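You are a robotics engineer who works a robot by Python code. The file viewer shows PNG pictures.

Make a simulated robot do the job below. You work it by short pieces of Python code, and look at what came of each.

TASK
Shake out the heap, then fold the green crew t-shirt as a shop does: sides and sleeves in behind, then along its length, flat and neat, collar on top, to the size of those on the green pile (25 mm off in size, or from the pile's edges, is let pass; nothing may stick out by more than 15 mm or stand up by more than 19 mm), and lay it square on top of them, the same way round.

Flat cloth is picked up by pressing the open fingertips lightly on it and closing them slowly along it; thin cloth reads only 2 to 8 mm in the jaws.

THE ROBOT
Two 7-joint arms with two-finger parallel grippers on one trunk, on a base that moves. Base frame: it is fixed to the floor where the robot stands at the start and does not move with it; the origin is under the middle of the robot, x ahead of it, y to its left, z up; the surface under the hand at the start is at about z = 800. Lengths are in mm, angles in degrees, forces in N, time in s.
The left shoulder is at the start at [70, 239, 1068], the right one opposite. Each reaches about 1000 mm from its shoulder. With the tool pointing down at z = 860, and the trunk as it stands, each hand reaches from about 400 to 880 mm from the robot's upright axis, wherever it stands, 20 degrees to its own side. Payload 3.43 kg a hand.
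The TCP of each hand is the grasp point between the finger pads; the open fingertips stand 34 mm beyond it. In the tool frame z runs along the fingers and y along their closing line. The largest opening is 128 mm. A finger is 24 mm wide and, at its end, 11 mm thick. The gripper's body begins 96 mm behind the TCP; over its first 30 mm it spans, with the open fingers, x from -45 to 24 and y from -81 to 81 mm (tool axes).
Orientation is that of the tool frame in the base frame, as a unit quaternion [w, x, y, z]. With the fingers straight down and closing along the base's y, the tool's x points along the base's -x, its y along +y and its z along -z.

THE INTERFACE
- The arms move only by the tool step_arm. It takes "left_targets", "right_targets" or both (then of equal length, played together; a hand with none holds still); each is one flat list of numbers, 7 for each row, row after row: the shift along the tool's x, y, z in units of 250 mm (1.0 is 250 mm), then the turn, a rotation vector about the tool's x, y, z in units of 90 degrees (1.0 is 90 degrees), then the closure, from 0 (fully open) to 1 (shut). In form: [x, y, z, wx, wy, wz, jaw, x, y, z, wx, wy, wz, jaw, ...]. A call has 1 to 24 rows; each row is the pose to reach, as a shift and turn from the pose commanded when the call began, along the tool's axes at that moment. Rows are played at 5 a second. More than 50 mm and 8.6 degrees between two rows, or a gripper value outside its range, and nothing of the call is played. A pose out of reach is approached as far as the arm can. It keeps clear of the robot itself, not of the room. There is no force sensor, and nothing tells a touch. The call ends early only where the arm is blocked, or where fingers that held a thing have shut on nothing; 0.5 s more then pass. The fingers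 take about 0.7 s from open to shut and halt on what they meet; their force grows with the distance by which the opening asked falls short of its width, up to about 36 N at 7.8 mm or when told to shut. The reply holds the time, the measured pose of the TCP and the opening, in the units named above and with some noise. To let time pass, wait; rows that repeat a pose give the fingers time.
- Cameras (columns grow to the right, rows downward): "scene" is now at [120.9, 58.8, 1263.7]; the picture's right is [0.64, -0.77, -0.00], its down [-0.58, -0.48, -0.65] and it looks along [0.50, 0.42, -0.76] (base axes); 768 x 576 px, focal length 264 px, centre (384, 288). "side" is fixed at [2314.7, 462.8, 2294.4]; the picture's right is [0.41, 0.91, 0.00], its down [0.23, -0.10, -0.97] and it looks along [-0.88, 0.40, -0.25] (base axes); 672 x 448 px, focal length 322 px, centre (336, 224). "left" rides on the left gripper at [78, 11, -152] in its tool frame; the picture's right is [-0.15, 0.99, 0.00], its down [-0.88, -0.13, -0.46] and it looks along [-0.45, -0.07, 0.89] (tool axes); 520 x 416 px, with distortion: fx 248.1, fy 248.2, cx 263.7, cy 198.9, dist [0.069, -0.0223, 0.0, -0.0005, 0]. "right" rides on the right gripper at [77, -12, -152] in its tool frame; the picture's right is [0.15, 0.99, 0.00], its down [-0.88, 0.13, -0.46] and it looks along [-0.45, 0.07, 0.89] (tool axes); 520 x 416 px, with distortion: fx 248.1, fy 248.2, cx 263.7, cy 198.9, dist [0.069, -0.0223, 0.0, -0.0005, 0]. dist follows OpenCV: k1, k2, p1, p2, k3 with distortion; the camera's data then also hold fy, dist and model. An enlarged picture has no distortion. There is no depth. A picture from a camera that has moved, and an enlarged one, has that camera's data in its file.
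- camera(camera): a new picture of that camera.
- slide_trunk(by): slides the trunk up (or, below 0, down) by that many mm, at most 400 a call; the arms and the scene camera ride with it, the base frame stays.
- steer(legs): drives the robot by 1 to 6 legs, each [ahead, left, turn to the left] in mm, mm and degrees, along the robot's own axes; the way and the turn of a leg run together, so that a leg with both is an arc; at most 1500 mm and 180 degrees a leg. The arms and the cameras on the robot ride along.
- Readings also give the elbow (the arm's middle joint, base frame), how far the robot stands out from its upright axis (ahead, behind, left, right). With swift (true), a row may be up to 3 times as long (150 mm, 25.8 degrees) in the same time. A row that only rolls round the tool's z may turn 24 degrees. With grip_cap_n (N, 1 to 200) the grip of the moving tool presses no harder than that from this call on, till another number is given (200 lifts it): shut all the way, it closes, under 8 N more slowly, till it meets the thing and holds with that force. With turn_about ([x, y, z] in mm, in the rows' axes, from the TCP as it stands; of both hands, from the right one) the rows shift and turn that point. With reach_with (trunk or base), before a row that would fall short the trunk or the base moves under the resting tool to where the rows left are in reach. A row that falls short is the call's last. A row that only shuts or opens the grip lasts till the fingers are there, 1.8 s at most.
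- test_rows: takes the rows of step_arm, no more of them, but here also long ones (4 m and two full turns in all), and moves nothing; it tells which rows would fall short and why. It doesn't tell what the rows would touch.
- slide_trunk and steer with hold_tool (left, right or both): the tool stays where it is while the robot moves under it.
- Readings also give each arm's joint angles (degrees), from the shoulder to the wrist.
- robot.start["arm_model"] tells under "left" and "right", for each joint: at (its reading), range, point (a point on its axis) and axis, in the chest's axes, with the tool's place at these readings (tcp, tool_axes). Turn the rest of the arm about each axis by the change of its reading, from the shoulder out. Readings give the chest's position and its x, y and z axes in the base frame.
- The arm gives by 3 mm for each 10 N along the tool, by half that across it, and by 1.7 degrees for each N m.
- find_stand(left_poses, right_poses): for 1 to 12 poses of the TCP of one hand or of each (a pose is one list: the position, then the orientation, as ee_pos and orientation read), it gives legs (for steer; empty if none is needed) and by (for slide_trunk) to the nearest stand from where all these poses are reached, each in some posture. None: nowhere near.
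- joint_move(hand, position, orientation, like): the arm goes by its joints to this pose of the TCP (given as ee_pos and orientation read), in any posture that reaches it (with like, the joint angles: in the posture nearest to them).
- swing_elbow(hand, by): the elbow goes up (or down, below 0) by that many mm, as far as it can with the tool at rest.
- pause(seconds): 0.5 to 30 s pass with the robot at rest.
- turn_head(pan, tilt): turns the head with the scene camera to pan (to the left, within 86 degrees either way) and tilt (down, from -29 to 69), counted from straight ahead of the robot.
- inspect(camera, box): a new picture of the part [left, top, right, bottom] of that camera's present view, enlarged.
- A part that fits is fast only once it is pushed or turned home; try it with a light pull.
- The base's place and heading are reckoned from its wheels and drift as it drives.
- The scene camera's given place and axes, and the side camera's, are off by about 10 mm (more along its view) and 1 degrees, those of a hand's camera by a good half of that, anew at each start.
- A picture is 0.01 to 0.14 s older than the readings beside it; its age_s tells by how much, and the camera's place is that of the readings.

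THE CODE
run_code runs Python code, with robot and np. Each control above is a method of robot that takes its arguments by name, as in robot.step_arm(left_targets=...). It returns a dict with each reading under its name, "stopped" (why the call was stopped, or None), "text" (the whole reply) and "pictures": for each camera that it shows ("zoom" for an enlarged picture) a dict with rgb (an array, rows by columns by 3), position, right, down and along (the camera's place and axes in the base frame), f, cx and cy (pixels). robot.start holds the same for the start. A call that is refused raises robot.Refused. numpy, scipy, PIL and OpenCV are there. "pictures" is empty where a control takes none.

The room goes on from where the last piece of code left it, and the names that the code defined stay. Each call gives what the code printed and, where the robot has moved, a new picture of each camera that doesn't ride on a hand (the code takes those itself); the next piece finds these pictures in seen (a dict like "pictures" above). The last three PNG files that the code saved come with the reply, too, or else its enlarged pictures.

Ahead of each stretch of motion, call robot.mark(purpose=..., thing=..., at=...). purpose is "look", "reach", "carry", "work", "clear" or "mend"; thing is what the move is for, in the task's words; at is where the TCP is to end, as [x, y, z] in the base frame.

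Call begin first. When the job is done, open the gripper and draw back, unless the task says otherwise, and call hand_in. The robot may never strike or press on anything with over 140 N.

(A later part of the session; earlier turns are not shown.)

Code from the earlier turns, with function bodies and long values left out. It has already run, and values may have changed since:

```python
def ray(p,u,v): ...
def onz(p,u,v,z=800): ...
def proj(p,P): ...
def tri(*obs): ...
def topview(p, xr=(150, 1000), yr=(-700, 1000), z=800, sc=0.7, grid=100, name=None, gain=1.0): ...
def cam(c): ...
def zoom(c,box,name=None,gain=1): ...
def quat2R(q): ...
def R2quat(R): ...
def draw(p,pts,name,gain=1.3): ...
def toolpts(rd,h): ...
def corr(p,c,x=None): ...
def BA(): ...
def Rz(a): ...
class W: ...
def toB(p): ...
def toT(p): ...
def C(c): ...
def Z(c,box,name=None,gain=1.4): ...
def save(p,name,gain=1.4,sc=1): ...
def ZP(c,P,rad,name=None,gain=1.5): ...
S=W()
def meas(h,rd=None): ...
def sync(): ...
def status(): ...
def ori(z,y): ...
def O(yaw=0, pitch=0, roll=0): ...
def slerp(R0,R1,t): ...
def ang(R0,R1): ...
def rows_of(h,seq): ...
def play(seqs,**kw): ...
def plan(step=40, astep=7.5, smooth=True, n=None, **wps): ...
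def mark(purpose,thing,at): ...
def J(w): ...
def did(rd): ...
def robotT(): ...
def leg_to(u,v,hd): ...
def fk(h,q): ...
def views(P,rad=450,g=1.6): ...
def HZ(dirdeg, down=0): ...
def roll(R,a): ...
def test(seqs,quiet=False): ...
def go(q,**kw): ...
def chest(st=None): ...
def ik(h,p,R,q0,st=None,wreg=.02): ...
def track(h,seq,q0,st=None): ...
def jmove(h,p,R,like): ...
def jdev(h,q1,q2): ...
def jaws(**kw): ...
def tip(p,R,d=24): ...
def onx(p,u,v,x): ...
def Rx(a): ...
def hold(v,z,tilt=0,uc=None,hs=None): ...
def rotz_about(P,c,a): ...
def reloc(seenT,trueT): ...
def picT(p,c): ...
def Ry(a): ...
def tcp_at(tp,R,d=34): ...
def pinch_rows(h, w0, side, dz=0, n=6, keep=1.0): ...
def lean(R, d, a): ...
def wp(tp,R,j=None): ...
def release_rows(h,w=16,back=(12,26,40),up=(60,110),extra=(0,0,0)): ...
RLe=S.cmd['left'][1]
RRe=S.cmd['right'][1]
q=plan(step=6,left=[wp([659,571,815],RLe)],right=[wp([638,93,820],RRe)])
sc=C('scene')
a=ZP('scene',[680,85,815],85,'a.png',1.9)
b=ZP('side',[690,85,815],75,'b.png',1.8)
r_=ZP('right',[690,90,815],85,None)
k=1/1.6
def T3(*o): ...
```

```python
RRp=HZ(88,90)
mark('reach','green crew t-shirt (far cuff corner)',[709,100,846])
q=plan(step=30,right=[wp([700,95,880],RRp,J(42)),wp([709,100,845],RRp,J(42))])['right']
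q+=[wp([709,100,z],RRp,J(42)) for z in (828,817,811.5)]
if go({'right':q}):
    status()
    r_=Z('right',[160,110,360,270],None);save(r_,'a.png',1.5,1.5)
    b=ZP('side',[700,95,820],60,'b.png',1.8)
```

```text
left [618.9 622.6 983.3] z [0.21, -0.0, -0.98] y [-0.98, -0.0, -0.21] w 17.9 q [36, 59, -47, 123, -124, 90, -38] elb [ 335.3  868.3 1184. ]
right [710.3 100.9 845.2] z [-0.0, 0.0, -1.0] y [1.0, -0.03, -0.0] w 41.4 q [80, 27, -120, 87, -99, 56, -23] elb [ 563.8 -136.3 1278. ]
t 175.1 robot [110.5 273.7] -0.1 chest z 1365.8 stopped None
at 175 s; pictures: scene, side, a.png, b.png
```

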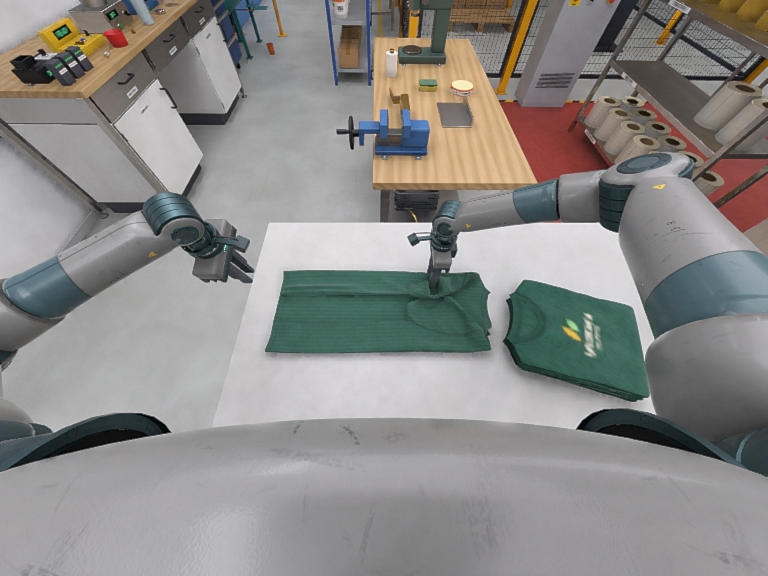

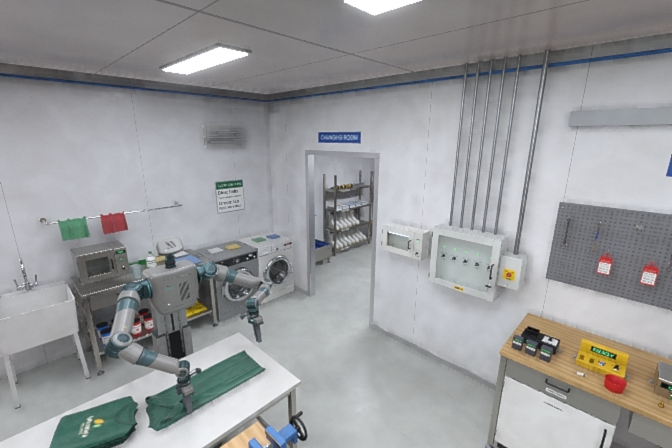

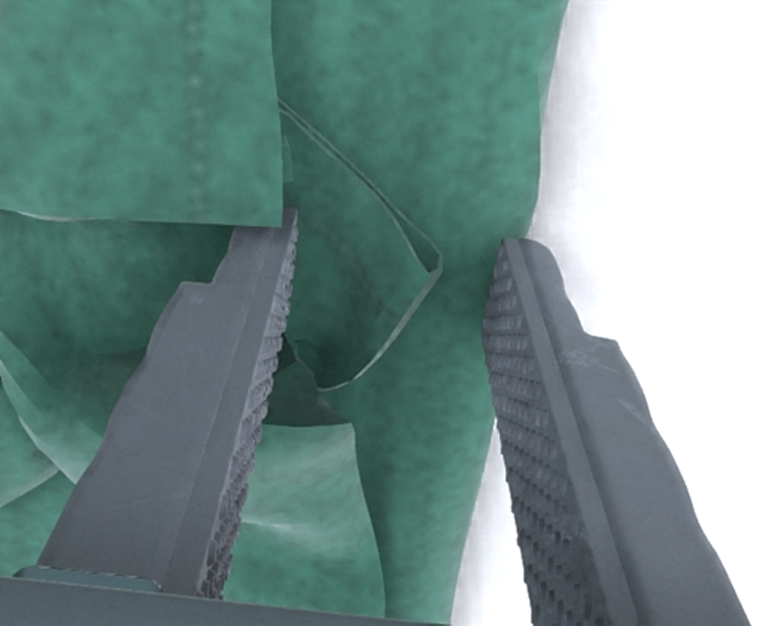

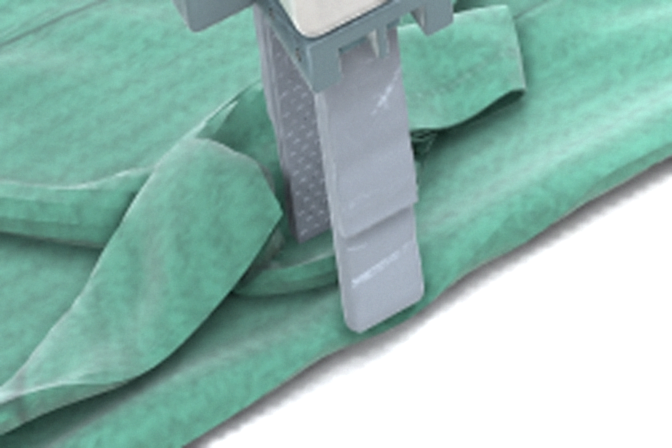

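```python
go({'right':pinch_rows('right',42,-1,+2.0)});status()
r_=Z('right',[160,110,360,270],None);save(r_,'a.png',1.5,1.5)
b=ZP('side',[700,95,820],60,'b.png',1.8)
```

```text
left [619.  622.5 983.3] z [0.21, -0.0, -0.98] y [-0.98, -0.0, -0.21] w 17.9 q [36, 59, -47, 123, -124, 90, -38] elb [ 335.3  868.3 1184. ]
right [691.4 101.6 847.4] z [0.0, -0.0, -1.0] y [1.0, -0.04, 0.0] w 3.4 q [80, 28, -120, 92, -102, 56, -18] elb [ 560.8 -143.7 1281. ]
t 177.5 robot [110.5 273.7] -0.1 chest z 1365.8 stopped None
at 178 s; pictures: scene, side, a.png, b.png
```

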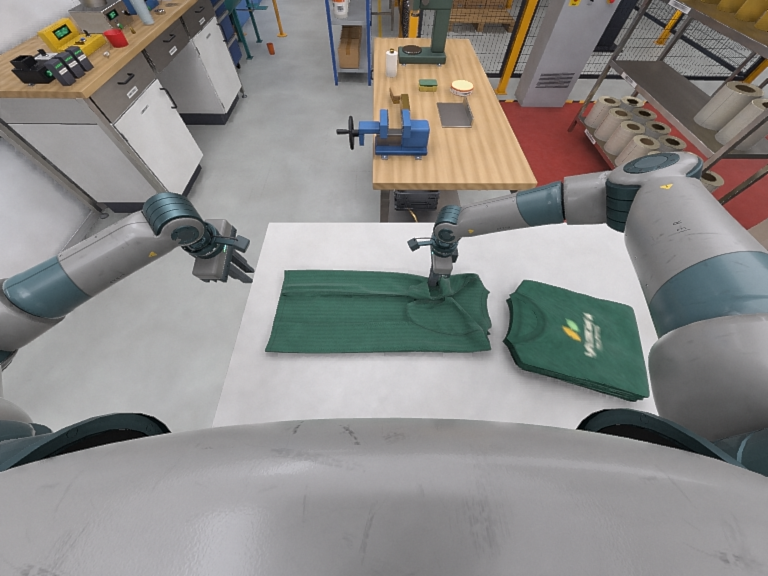

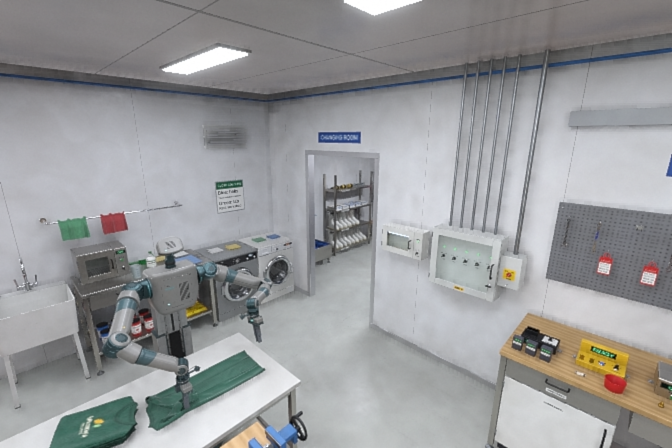

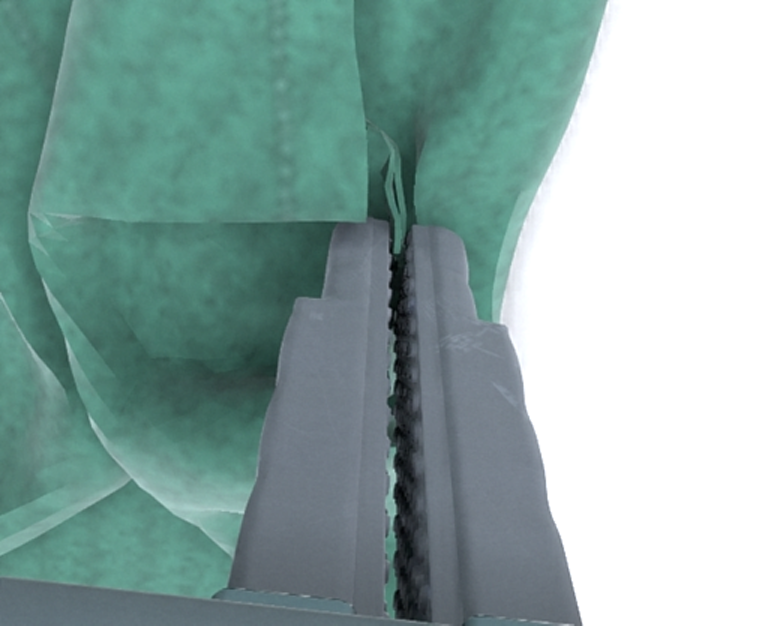

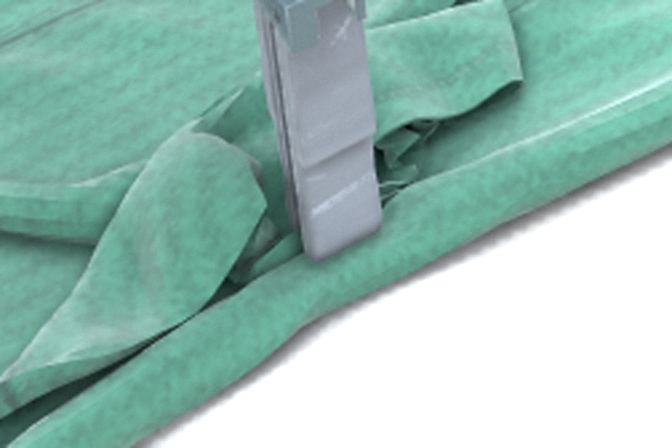

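```python
mark('work','green crew t-shirt (lay far sleeve flat)',[556,76,858])
q=plan(step=18,right=[wp([688,101,840],HZ(90,90)),wp([665,98,875],HZ(96,90))])
go(q);status()
b=ZP('side',[680,85,830],100,'b.png',1.8)
a=ZP('scene',[660,85,815],110,'a.png',1.9)
```

```text
left [619.2 622.5 983.2] z [0.21, -0.0, -0.98] y [-0.98, -0.0, -0.21] w 17.9 q [36, 59, -47, 123, -124, 90, -38] elb [ 335.7  869.2 1183. ]
right [666.   98.1 907.8] z [-0.0, -0.0, -1.0] y [0.99, 0.1, -0.0] w 3.4 q [87, 32, -121, 103, -102, 59, -21] elb [ 556.4 -167.8 1326. ]
t 179.1 robot [110.5 273.7] -0.1 chest z 1364.5 stopped None
at 179 s; pictures: scene, side, b.png, a.png
```

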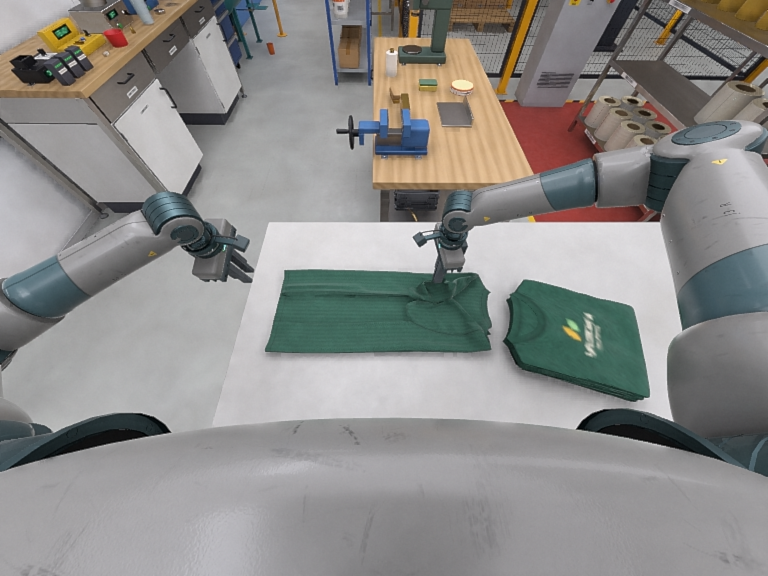

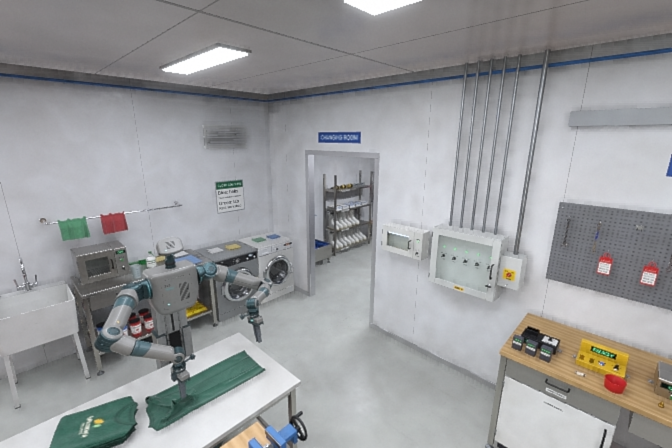

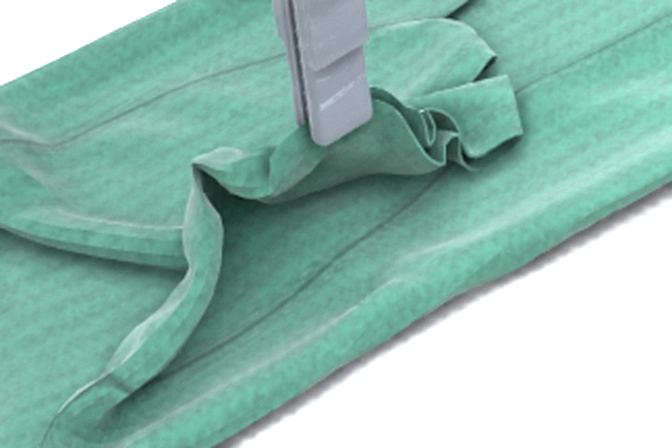

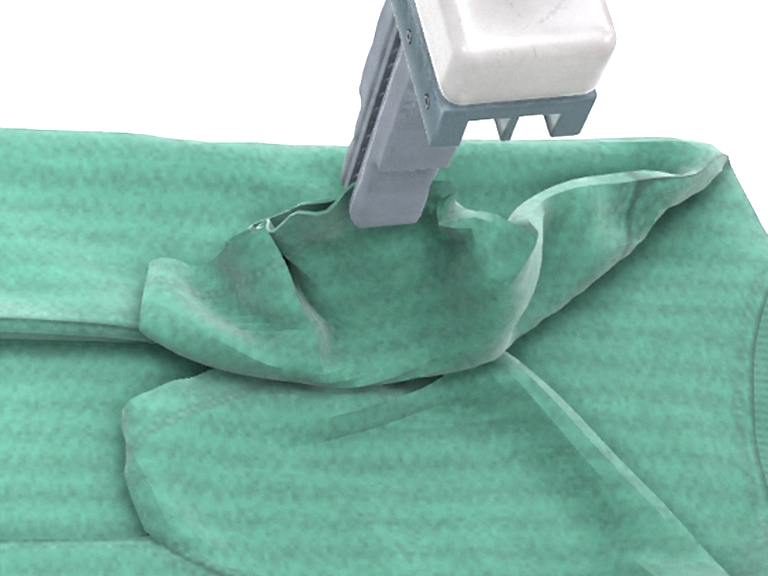

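```python
q=plan(step=18,astep=6,right=[wp([620,90,890],lean(HZ(104,90),15,5)),wp([572,79,862],lean(HZ(112,90),25,12)),wp([550,72,832],lean(HZ(118,90),35,18))])
go(q);status()
b=ZP('side',[620,70,820],120,'b.png',1.8)
a=ZP('scene',[610,70,815],150,'a.png',1.9)
save(C('right'),'c.png',1.5,1.5)
```

```text
left [619.2 622.1 983.3] z [0.21, -0.0, -0.98] y [-0.98, -0.0, -0.21] w 17.9 q [36, 59, -47, 123, -124, 90, -38] elb [ 336.2  867.9 1183. ]
right [542.3  65.8 863.6] z [0.25, 0.18, -0.95] y [0.84, 0.44, 0.31] w 3.4 q [72, 49, -121, 127, -149, 55, -18] elb [ 459.7 -271.1 1255. ]
t 181.6 robot [110.5 273.7] -0.1 chest z 1365.3 stopped None
at 182 s; pictures: scene, side, b.png, a.png, c.png
```

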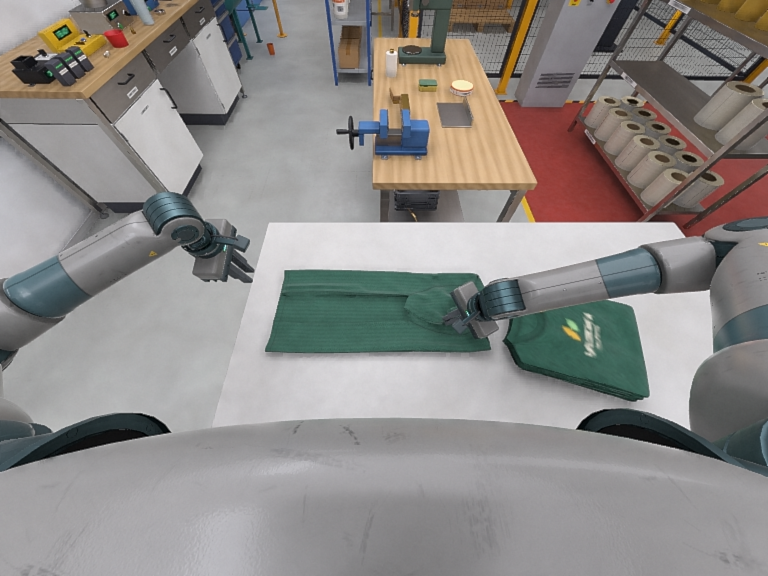

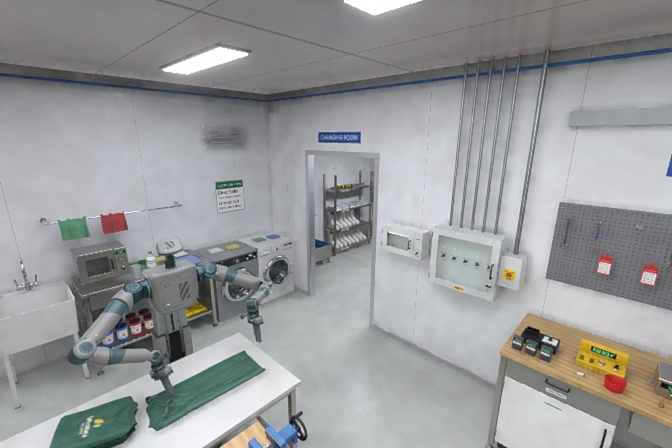

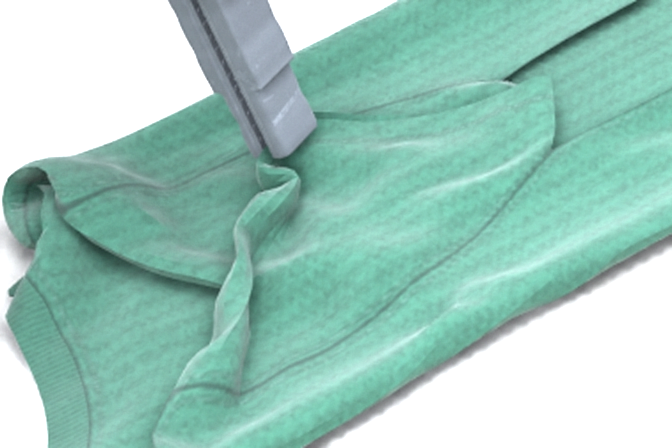

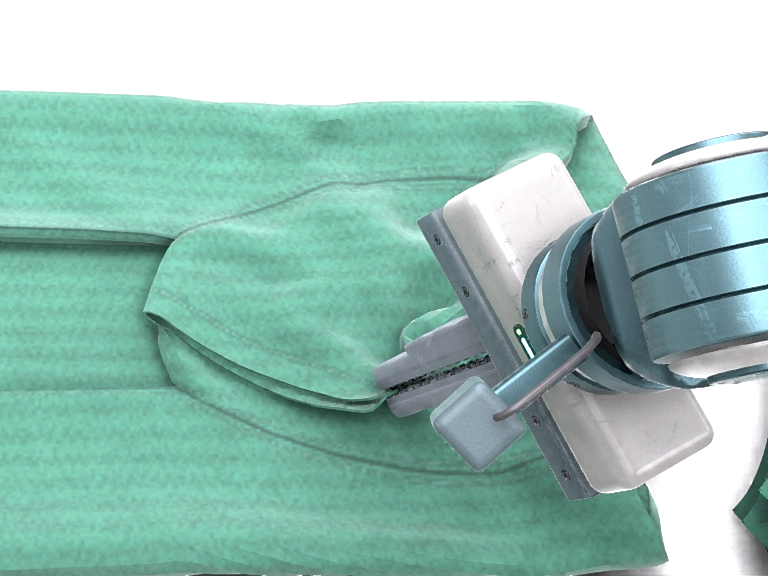

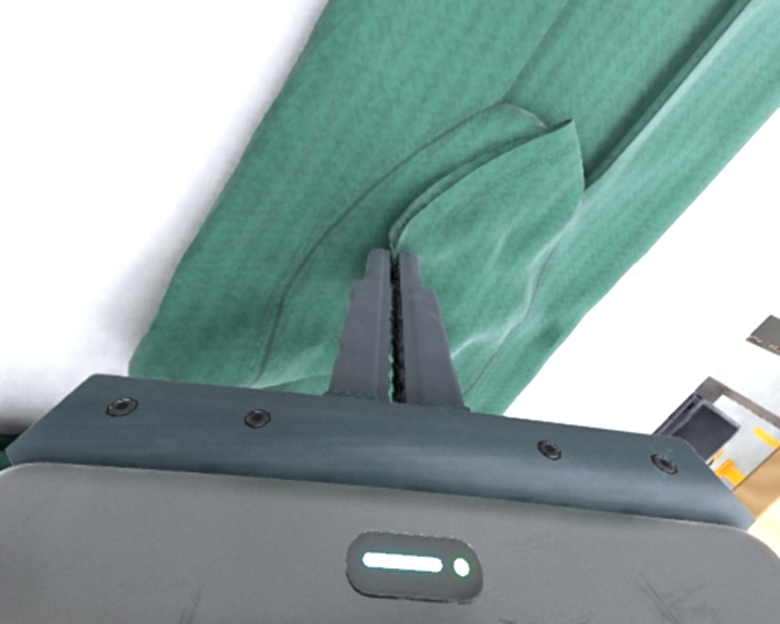

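```python
RRe=lean(HZ(118,90),20,20)
q=plan(step=8,right=[wp([543,80,822],RRe)])
if go(q):
    mark('clear','green crew t-shirt',S.cmd['right'][0]+[0,0,120])
    qr=release_rows('right',w=18,back=(12,26),up=(40,90,140),extra=(60,-90,0))
    for i,a_ in zip((-3,-2,-1),(5,12,19)): qr[i]=(qr[i][0],lean(qr[i][1],200,a_),qr[i][2])
    go({'right':qr})
status()
sc=C('scene')
topview(sc,xr=(350,850),yr=(-150,700),z=805,sc=1.1,name='c.png',gain=1.5,grid=50)
b=ZP('side',[600,60,815],130,'b.png',1.8)
a=ZP('scene',[600,50,815],160,'a.png',1.8)
```

```text
Traceback (most recent call last):
  File "code68", line 8, in <module>
    go({'right':qr})
    ~~^^^^^^^^^^^^^^
  File "code21", line 8, in go
    def go(q,**kw): return test(q,True) and play(q,**kw)
                                            ~~~~^^^^^^^^
  File "code8", line 57, in play
    rd=robot.step_arm(**args,**kw);S.rd=rd
Refused: row 6 steps farther than a row can; nothing moved
at 183 s; pictures: scene, side
```

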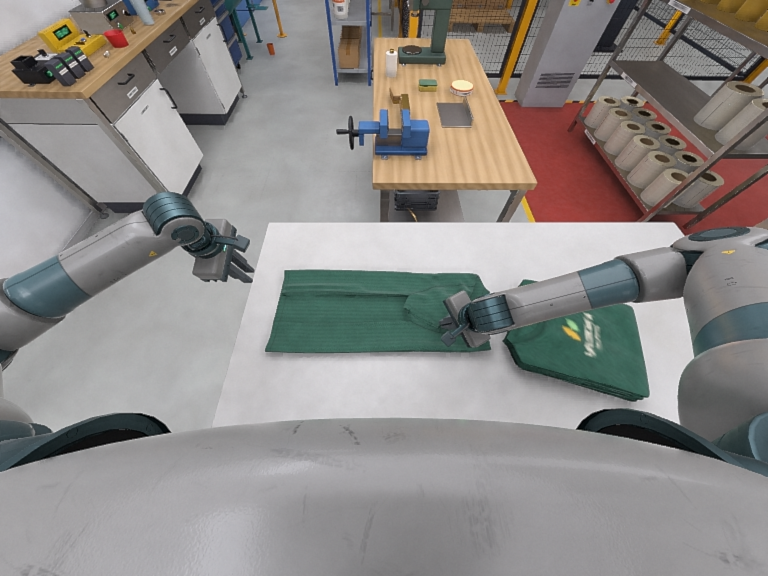

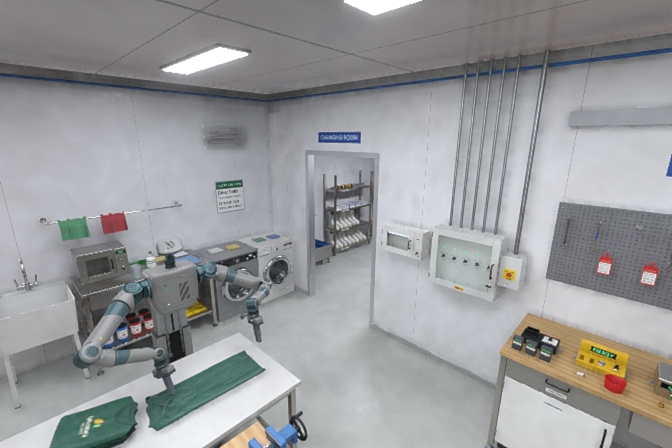

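```python
qr=release_rows('right',w=18,back=(12,26),up=(40,80,120,160),extra=(70,-110,0))
for i,a_ in zip((-4,-3,-2,-1),(4,9,14,19)): qr[i]=(qr[i][0],lean(qr[i][1],200,a_),qr[i][2])
go({'right':qr})
status()
sc=C('scene')
topview(sc,xr=(350,850),yr=(-150,700),z=805,sc=1.1,name='c.png',gain=1.5,grid=50)
b=ZP('side',[600,60,815],130,'b.png',1.8)
a=ZP('scene',[600,50,815],160,'a.png',1.8)
```

```text
left [619.  621.8 983.6] z [0.21, -0.0, -0.98] y [-0.98, -0.0, -0.21] w 17.9 q [36, 59, -47, 123, -124, 90, -38] elb [ 335.3  868.4 1184. ]
right [594.6 -37.3 999.4] z [0.02, 0.01, -1.0] y [0.88, 0.47, 0.02] w 18.2 q [97, 57, -122, 122, -102, 65, -50] elb [ 438.1 -308.8 1379. ]
t 186.0 robot [110.5 273.7] -0.1 chest z 1366.0 stopped None
at 186 s; pictures: scene, side, c.png, b.png, a.png
```

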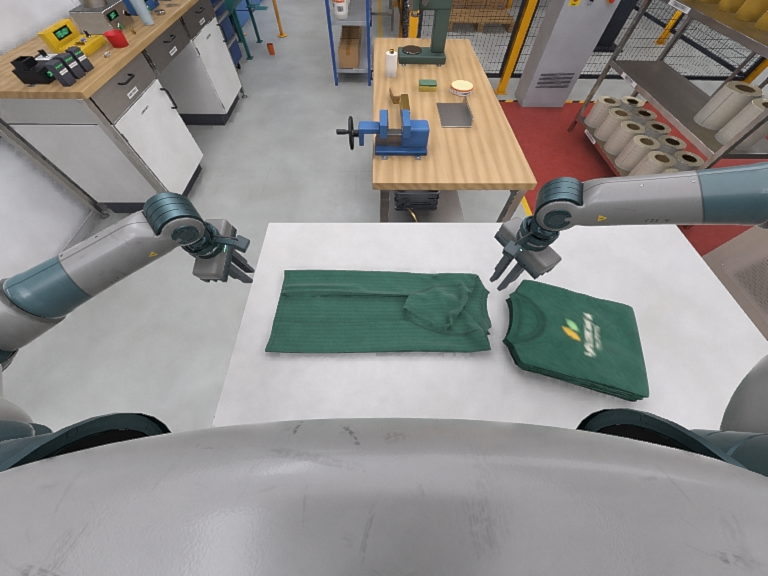

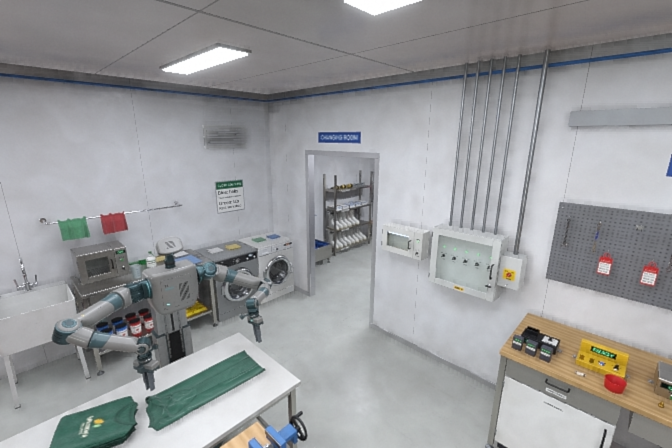

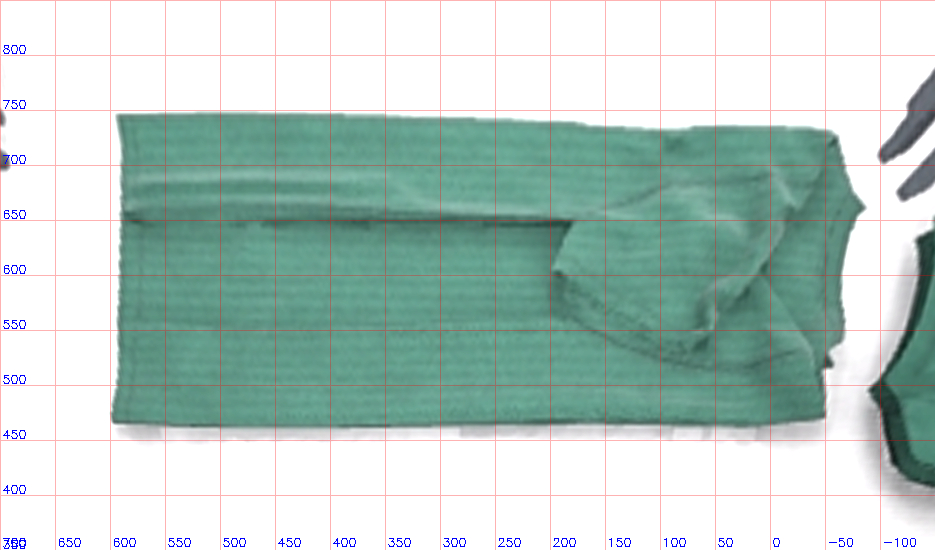

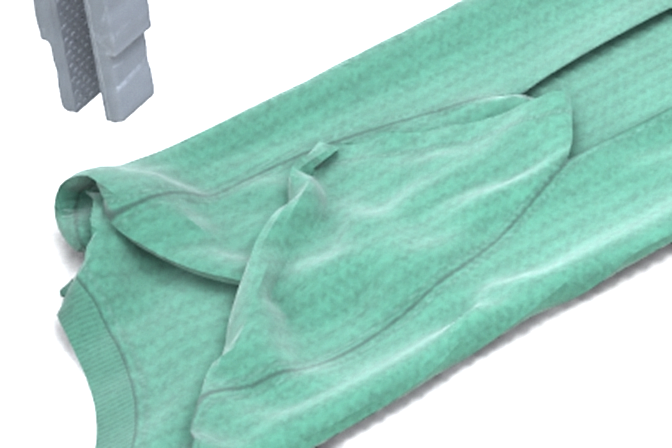

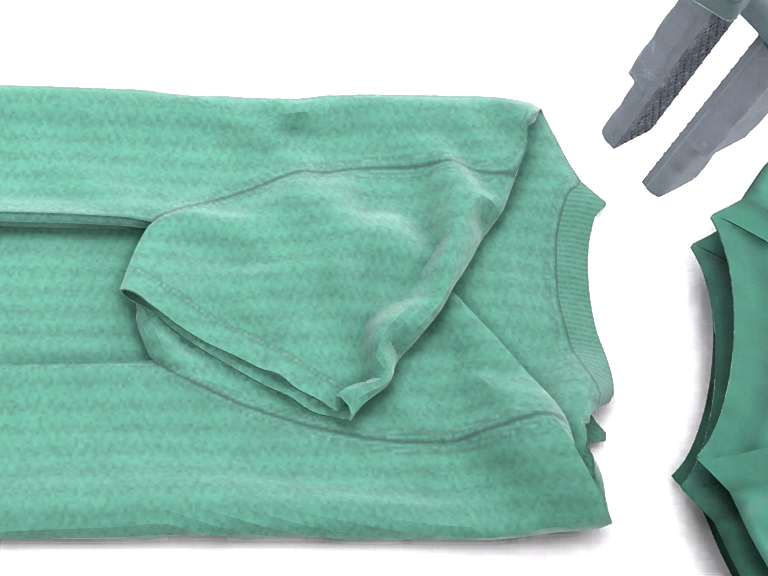

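```python
b=ZP('side',[500,-50,815],55,'b.png',1.7)
a=ZP('scene',[505,-50,812],60,'a.png',1.8)
r_=ZP('right',[500,-50,812],70,None);save(r_,'c.png',1.6,1.6)
```

```text
at 186 s; pictures: b.png, a.png, c.png
```

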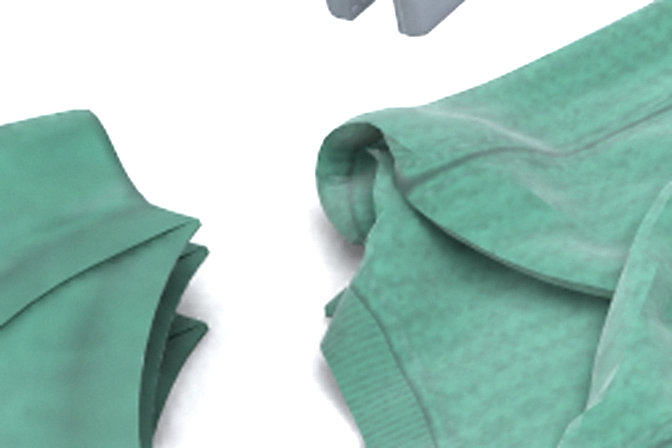

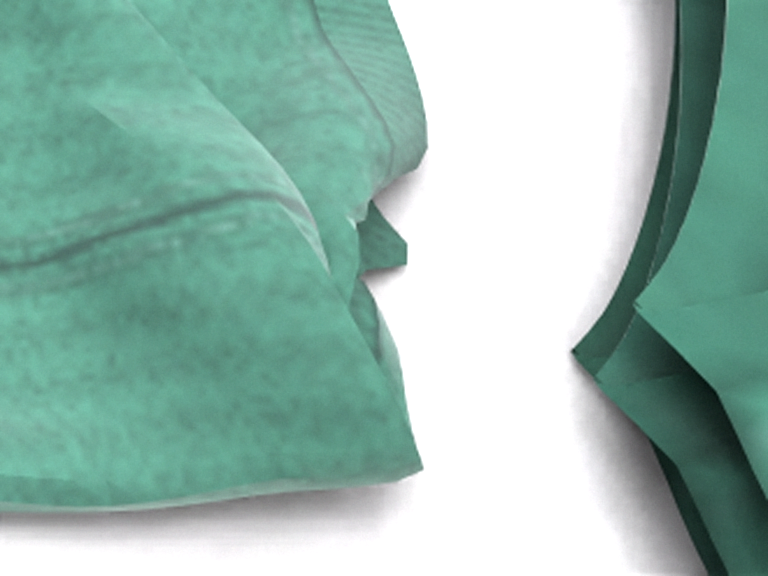

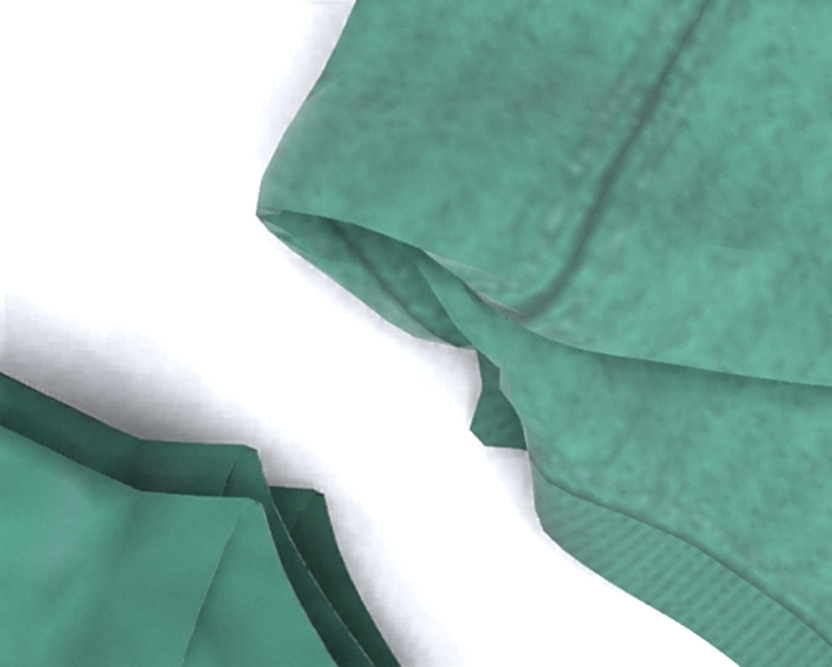

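```python
k=1/1.6
print('tip');T3((a,406,243),(r_,486*k,446*k));T3((a,406,264),(r_,470*k,429*k));print(onz(r_,486*k,446*k,803),onz(r_,470*k,429*k,803))
print('back edge');T3((a,360,224),(r_,501*k,390*k));T3((a,426,149),(r_,543*k,531*k),(b,321,347))
print('loop');T3((a,423,468),(r_,256*k,213*k))
print('pile');T3((a,573,351),(r_,323*k,492*k));T3((a,637,304),(r_,262*k,502*k),(b,201,219))
topview(r_,xr=(440,580),yr=(-130,10),z=803,sc=5,grid=10,name='a.png',gain=1.6)
```

```text
tip
[522.5 -62.7 798.2] [1.2, 1.2]
[517.8 -61.7 798. ] [1.2, 1.2]
[522.3 -62.6 803. ] [517.7 -61.6 803. ]
back edge
[520.4 -46.9 814.3] [1.4, 1.4]
[540.9 -69.5 807.4] [2.9, 1.0, 2.9]
loop
[465.9 -46.1 819.9] [1.0, 1.0]
pile
[498.3 -92.9 798.5] [0.9, 0.9]
[493.3 -88.6 842.4] [2.2, 1.9, 3.5]
at 186 s; pictures: a.png
```

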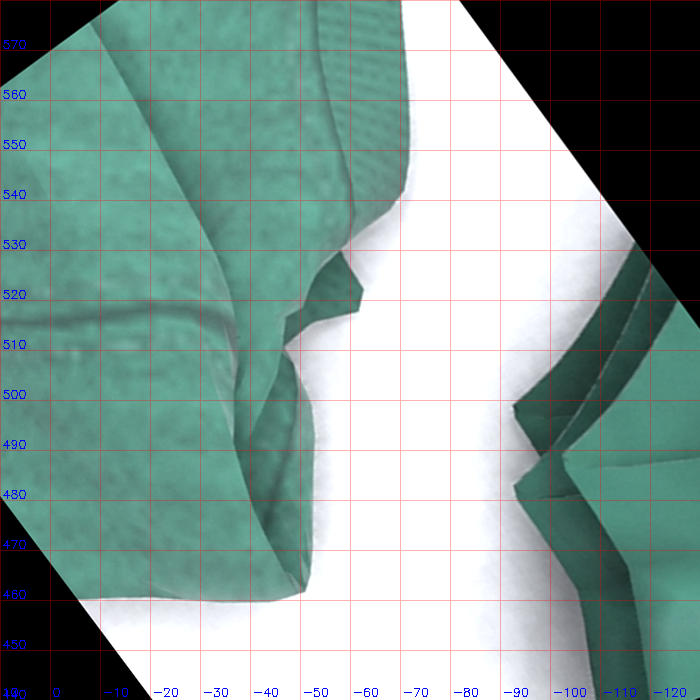

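```python
Rp=HZ(55,90)
mark('mend','green crew t-shirt (tucked collar tip)',[518,-83,836])
q=plan(step=30,astep=8,right=[wp([530,-58,900],HZ(70,90),J(0)),wp([514,-62.5,850],Rp,J(0))])['right']
q+=[wp([514,-62.5,z],Rp,1.) for z in (828,813,805,801.8)]
if go({'right':q}):
    status()
    b=ZP('side',[505,-55,820],55,'a.png',1.7)
    r_=Z('right',[160,110,360,270],None);save(r_,'c.png',1.5,1.5)
```

```text
left [618.8 621.8 983.7] z [0.21, -0.0, -0.98] y [-0.98, -0.0, -0.21] w 17.9 q [36, 59, -47, 123, -124, 90, -38] elb [ 336.2  867.9 1183. ]
right [515.  -61.9 836. ] z [-0.0, -0.0, -1.0] y [0.82, -0.57, -0.0] w 0.0 q [73, 58, -122, 119, -125, 56, 19] elb [ 415.6 -313.7 1277. ]
t 188.9 robot [110.5 273.7] -0.1 chest z 1365.0 stopped None
at 189 s; pictures: scene, side, a.png, c.png
```

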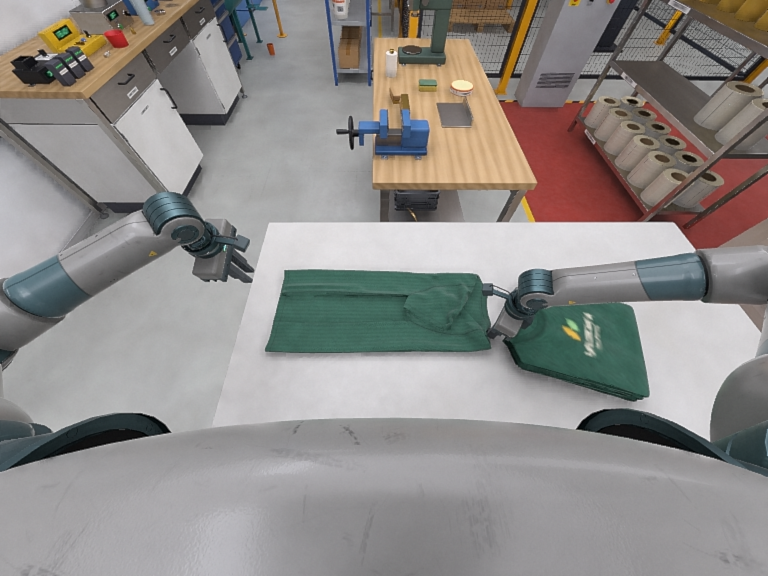

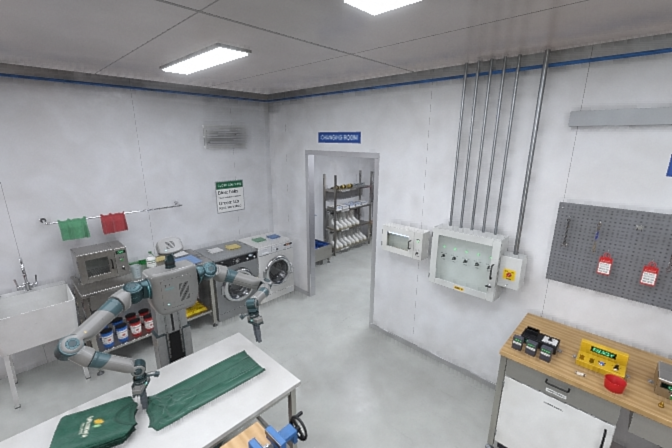

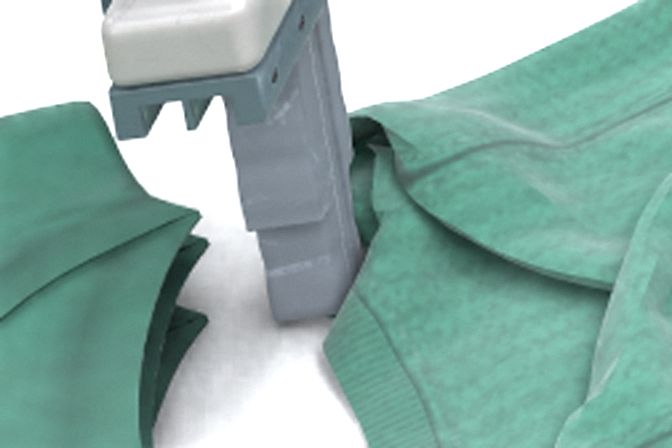

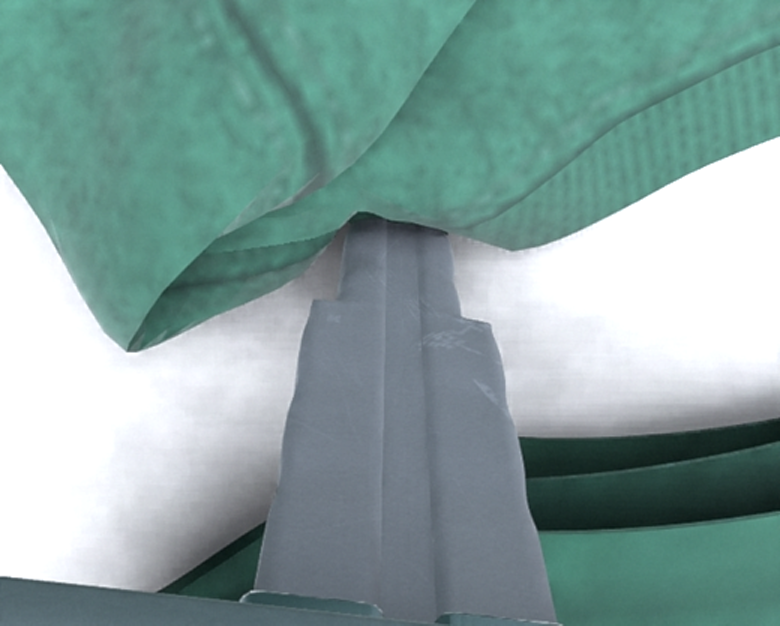

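```python
q=[wp([514+3*t,-62.5-23*t,800.0],Rp,1.) for t in (0,.2,.4,.6,.8,1,1)]
if go({'right':q}):
    status()
    b=ZP('side',[505,-55,820],55,'a.png',1.7)
    r_=Z('right',[160,110,360,270],None);save(r_,'c.png',1.5,1.5)
```

```text
left [618.8 622.3 983.5] z [0.21, -0.0, -0.98] y [-0.98, -0.0, -0.21] w 17.9 q [36, 59, -47, 123, -124, 90, -38] elb [ 336.2  867.9 1183. ]
right [518.6 -82.8 835.8] z [-0.0, 0.0, -1.0] y [0.82, -0.57, -0.0] w 0.0 q [74, 60, -123, 117, -124, 54, 15] elb [ 401.6 -324.2 1283. ]
t 190.8 robot [110.6 273.8] -0.1 chest z 1364.9 stopped None
at 191 s; pictures: scene, side, a.png, c.png
```

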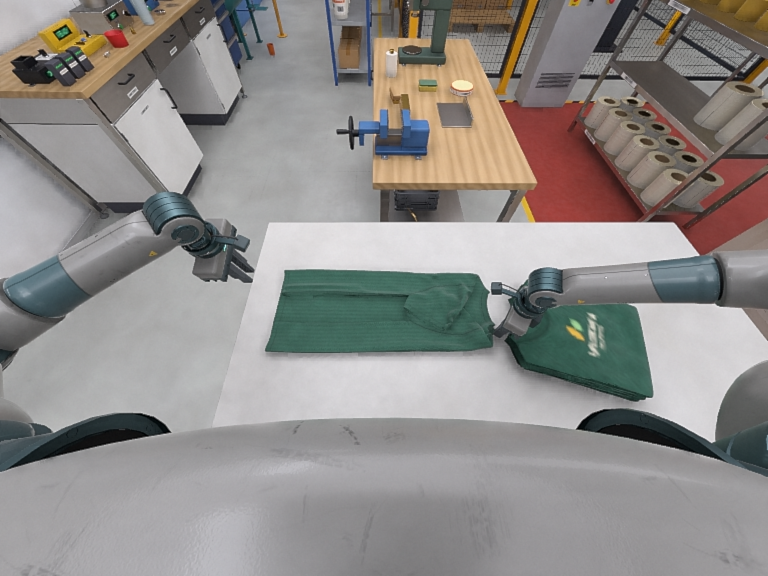

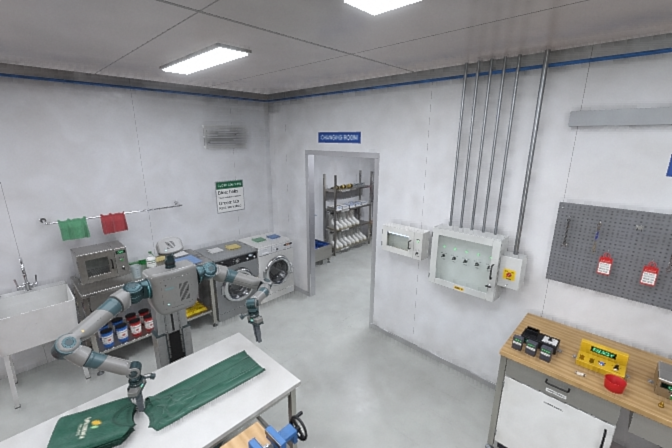

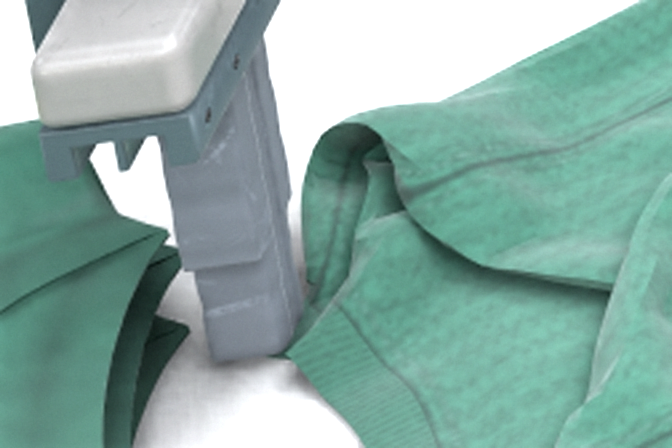

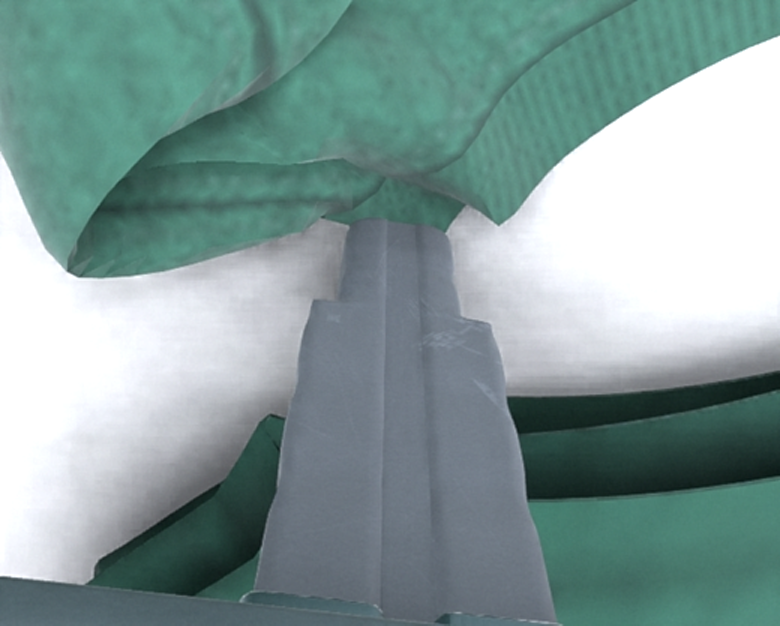

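```python
mark('work','green crew t-shirt (pat the near shoulder flat)',[484,-42,843])
Rq=HZ(85,90)
q=[wp([518,-82,812],Rp,1.),wp([517,-78,835],HZ(58,90),1.),wp([508,-64,858],HZ(66,90),1.),wp([494,-46,865],HZ(74,90),1.),wp([485,-36,855],HZ(81,90),1.),wp([484,-36,838],Rq,1.),wp([484,-38,824],Rq,1.),wp([484,-40,814],Rq,1.),wp([484,-41,808.5],Rq,1.),wp([484,-41,808.5],Rq,1.),wp([484,-41,808.5],Rq,1.)]
if go({'right':q}):
    status()
    b=ZP('side',[500,-55,820],55,'a.png',1.7)
    q=[wp([484,-41,z],Rq,1.) for z in (818,840,875)]+[wp([500,-50,910],Rq,J(10)),wp([520,-60,945],Rq,J(20))]
    go({'right':q});status()
    b=ZP('side',[500,-55,820],55,'b.png',1.7)
    r_=ZP('right',[500,-50,812],80,None);save(r_,'c.png',1.6,1.6)
```

```text
left [618.9 622.  983.5] z [0.21, -0.0, -0.98] y [-0.98, -0.0, -0.21] w 17.9 q [36, 59, -47, 123, -124, 90, -38] elb [ 336.2  867.9 1183. ]
right [484.8 -40.1 842.2] z [0.0, 0.0, -1.0] y [1.0, -0.09, 0.0] w 0.0 q [72, 57, -123, 124, -130, 59, -3] elb [ 416.7 -310.9 1272. ]
t 193.1 robot [110.5 273.7] -0.1 chest z 1365.3 stopped None
left [619.1 621.7 983.7] z [0.21, -0.0, -0.98] y [-0.98, -0.0, -0.21] w 17.9 q [36, 59, -47, 123, -124, 90, -38] elb [ 336.2  867.9 1184. ]
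right [520.8 -59.  978.4] z [-0.0, 0.0, -1.0] y [1.0, -0.09, -0.0] w 20.1 q [90, 65, -120, 132, -111, 68, -14] elb [ 388.6 -340.5 1352. ]
t 194.8 robot [110.5 273.7] -0.1 chest z 1366.1 stopped None
at 195 s; pictures: scene, side, a.png, b.png, c.png
```

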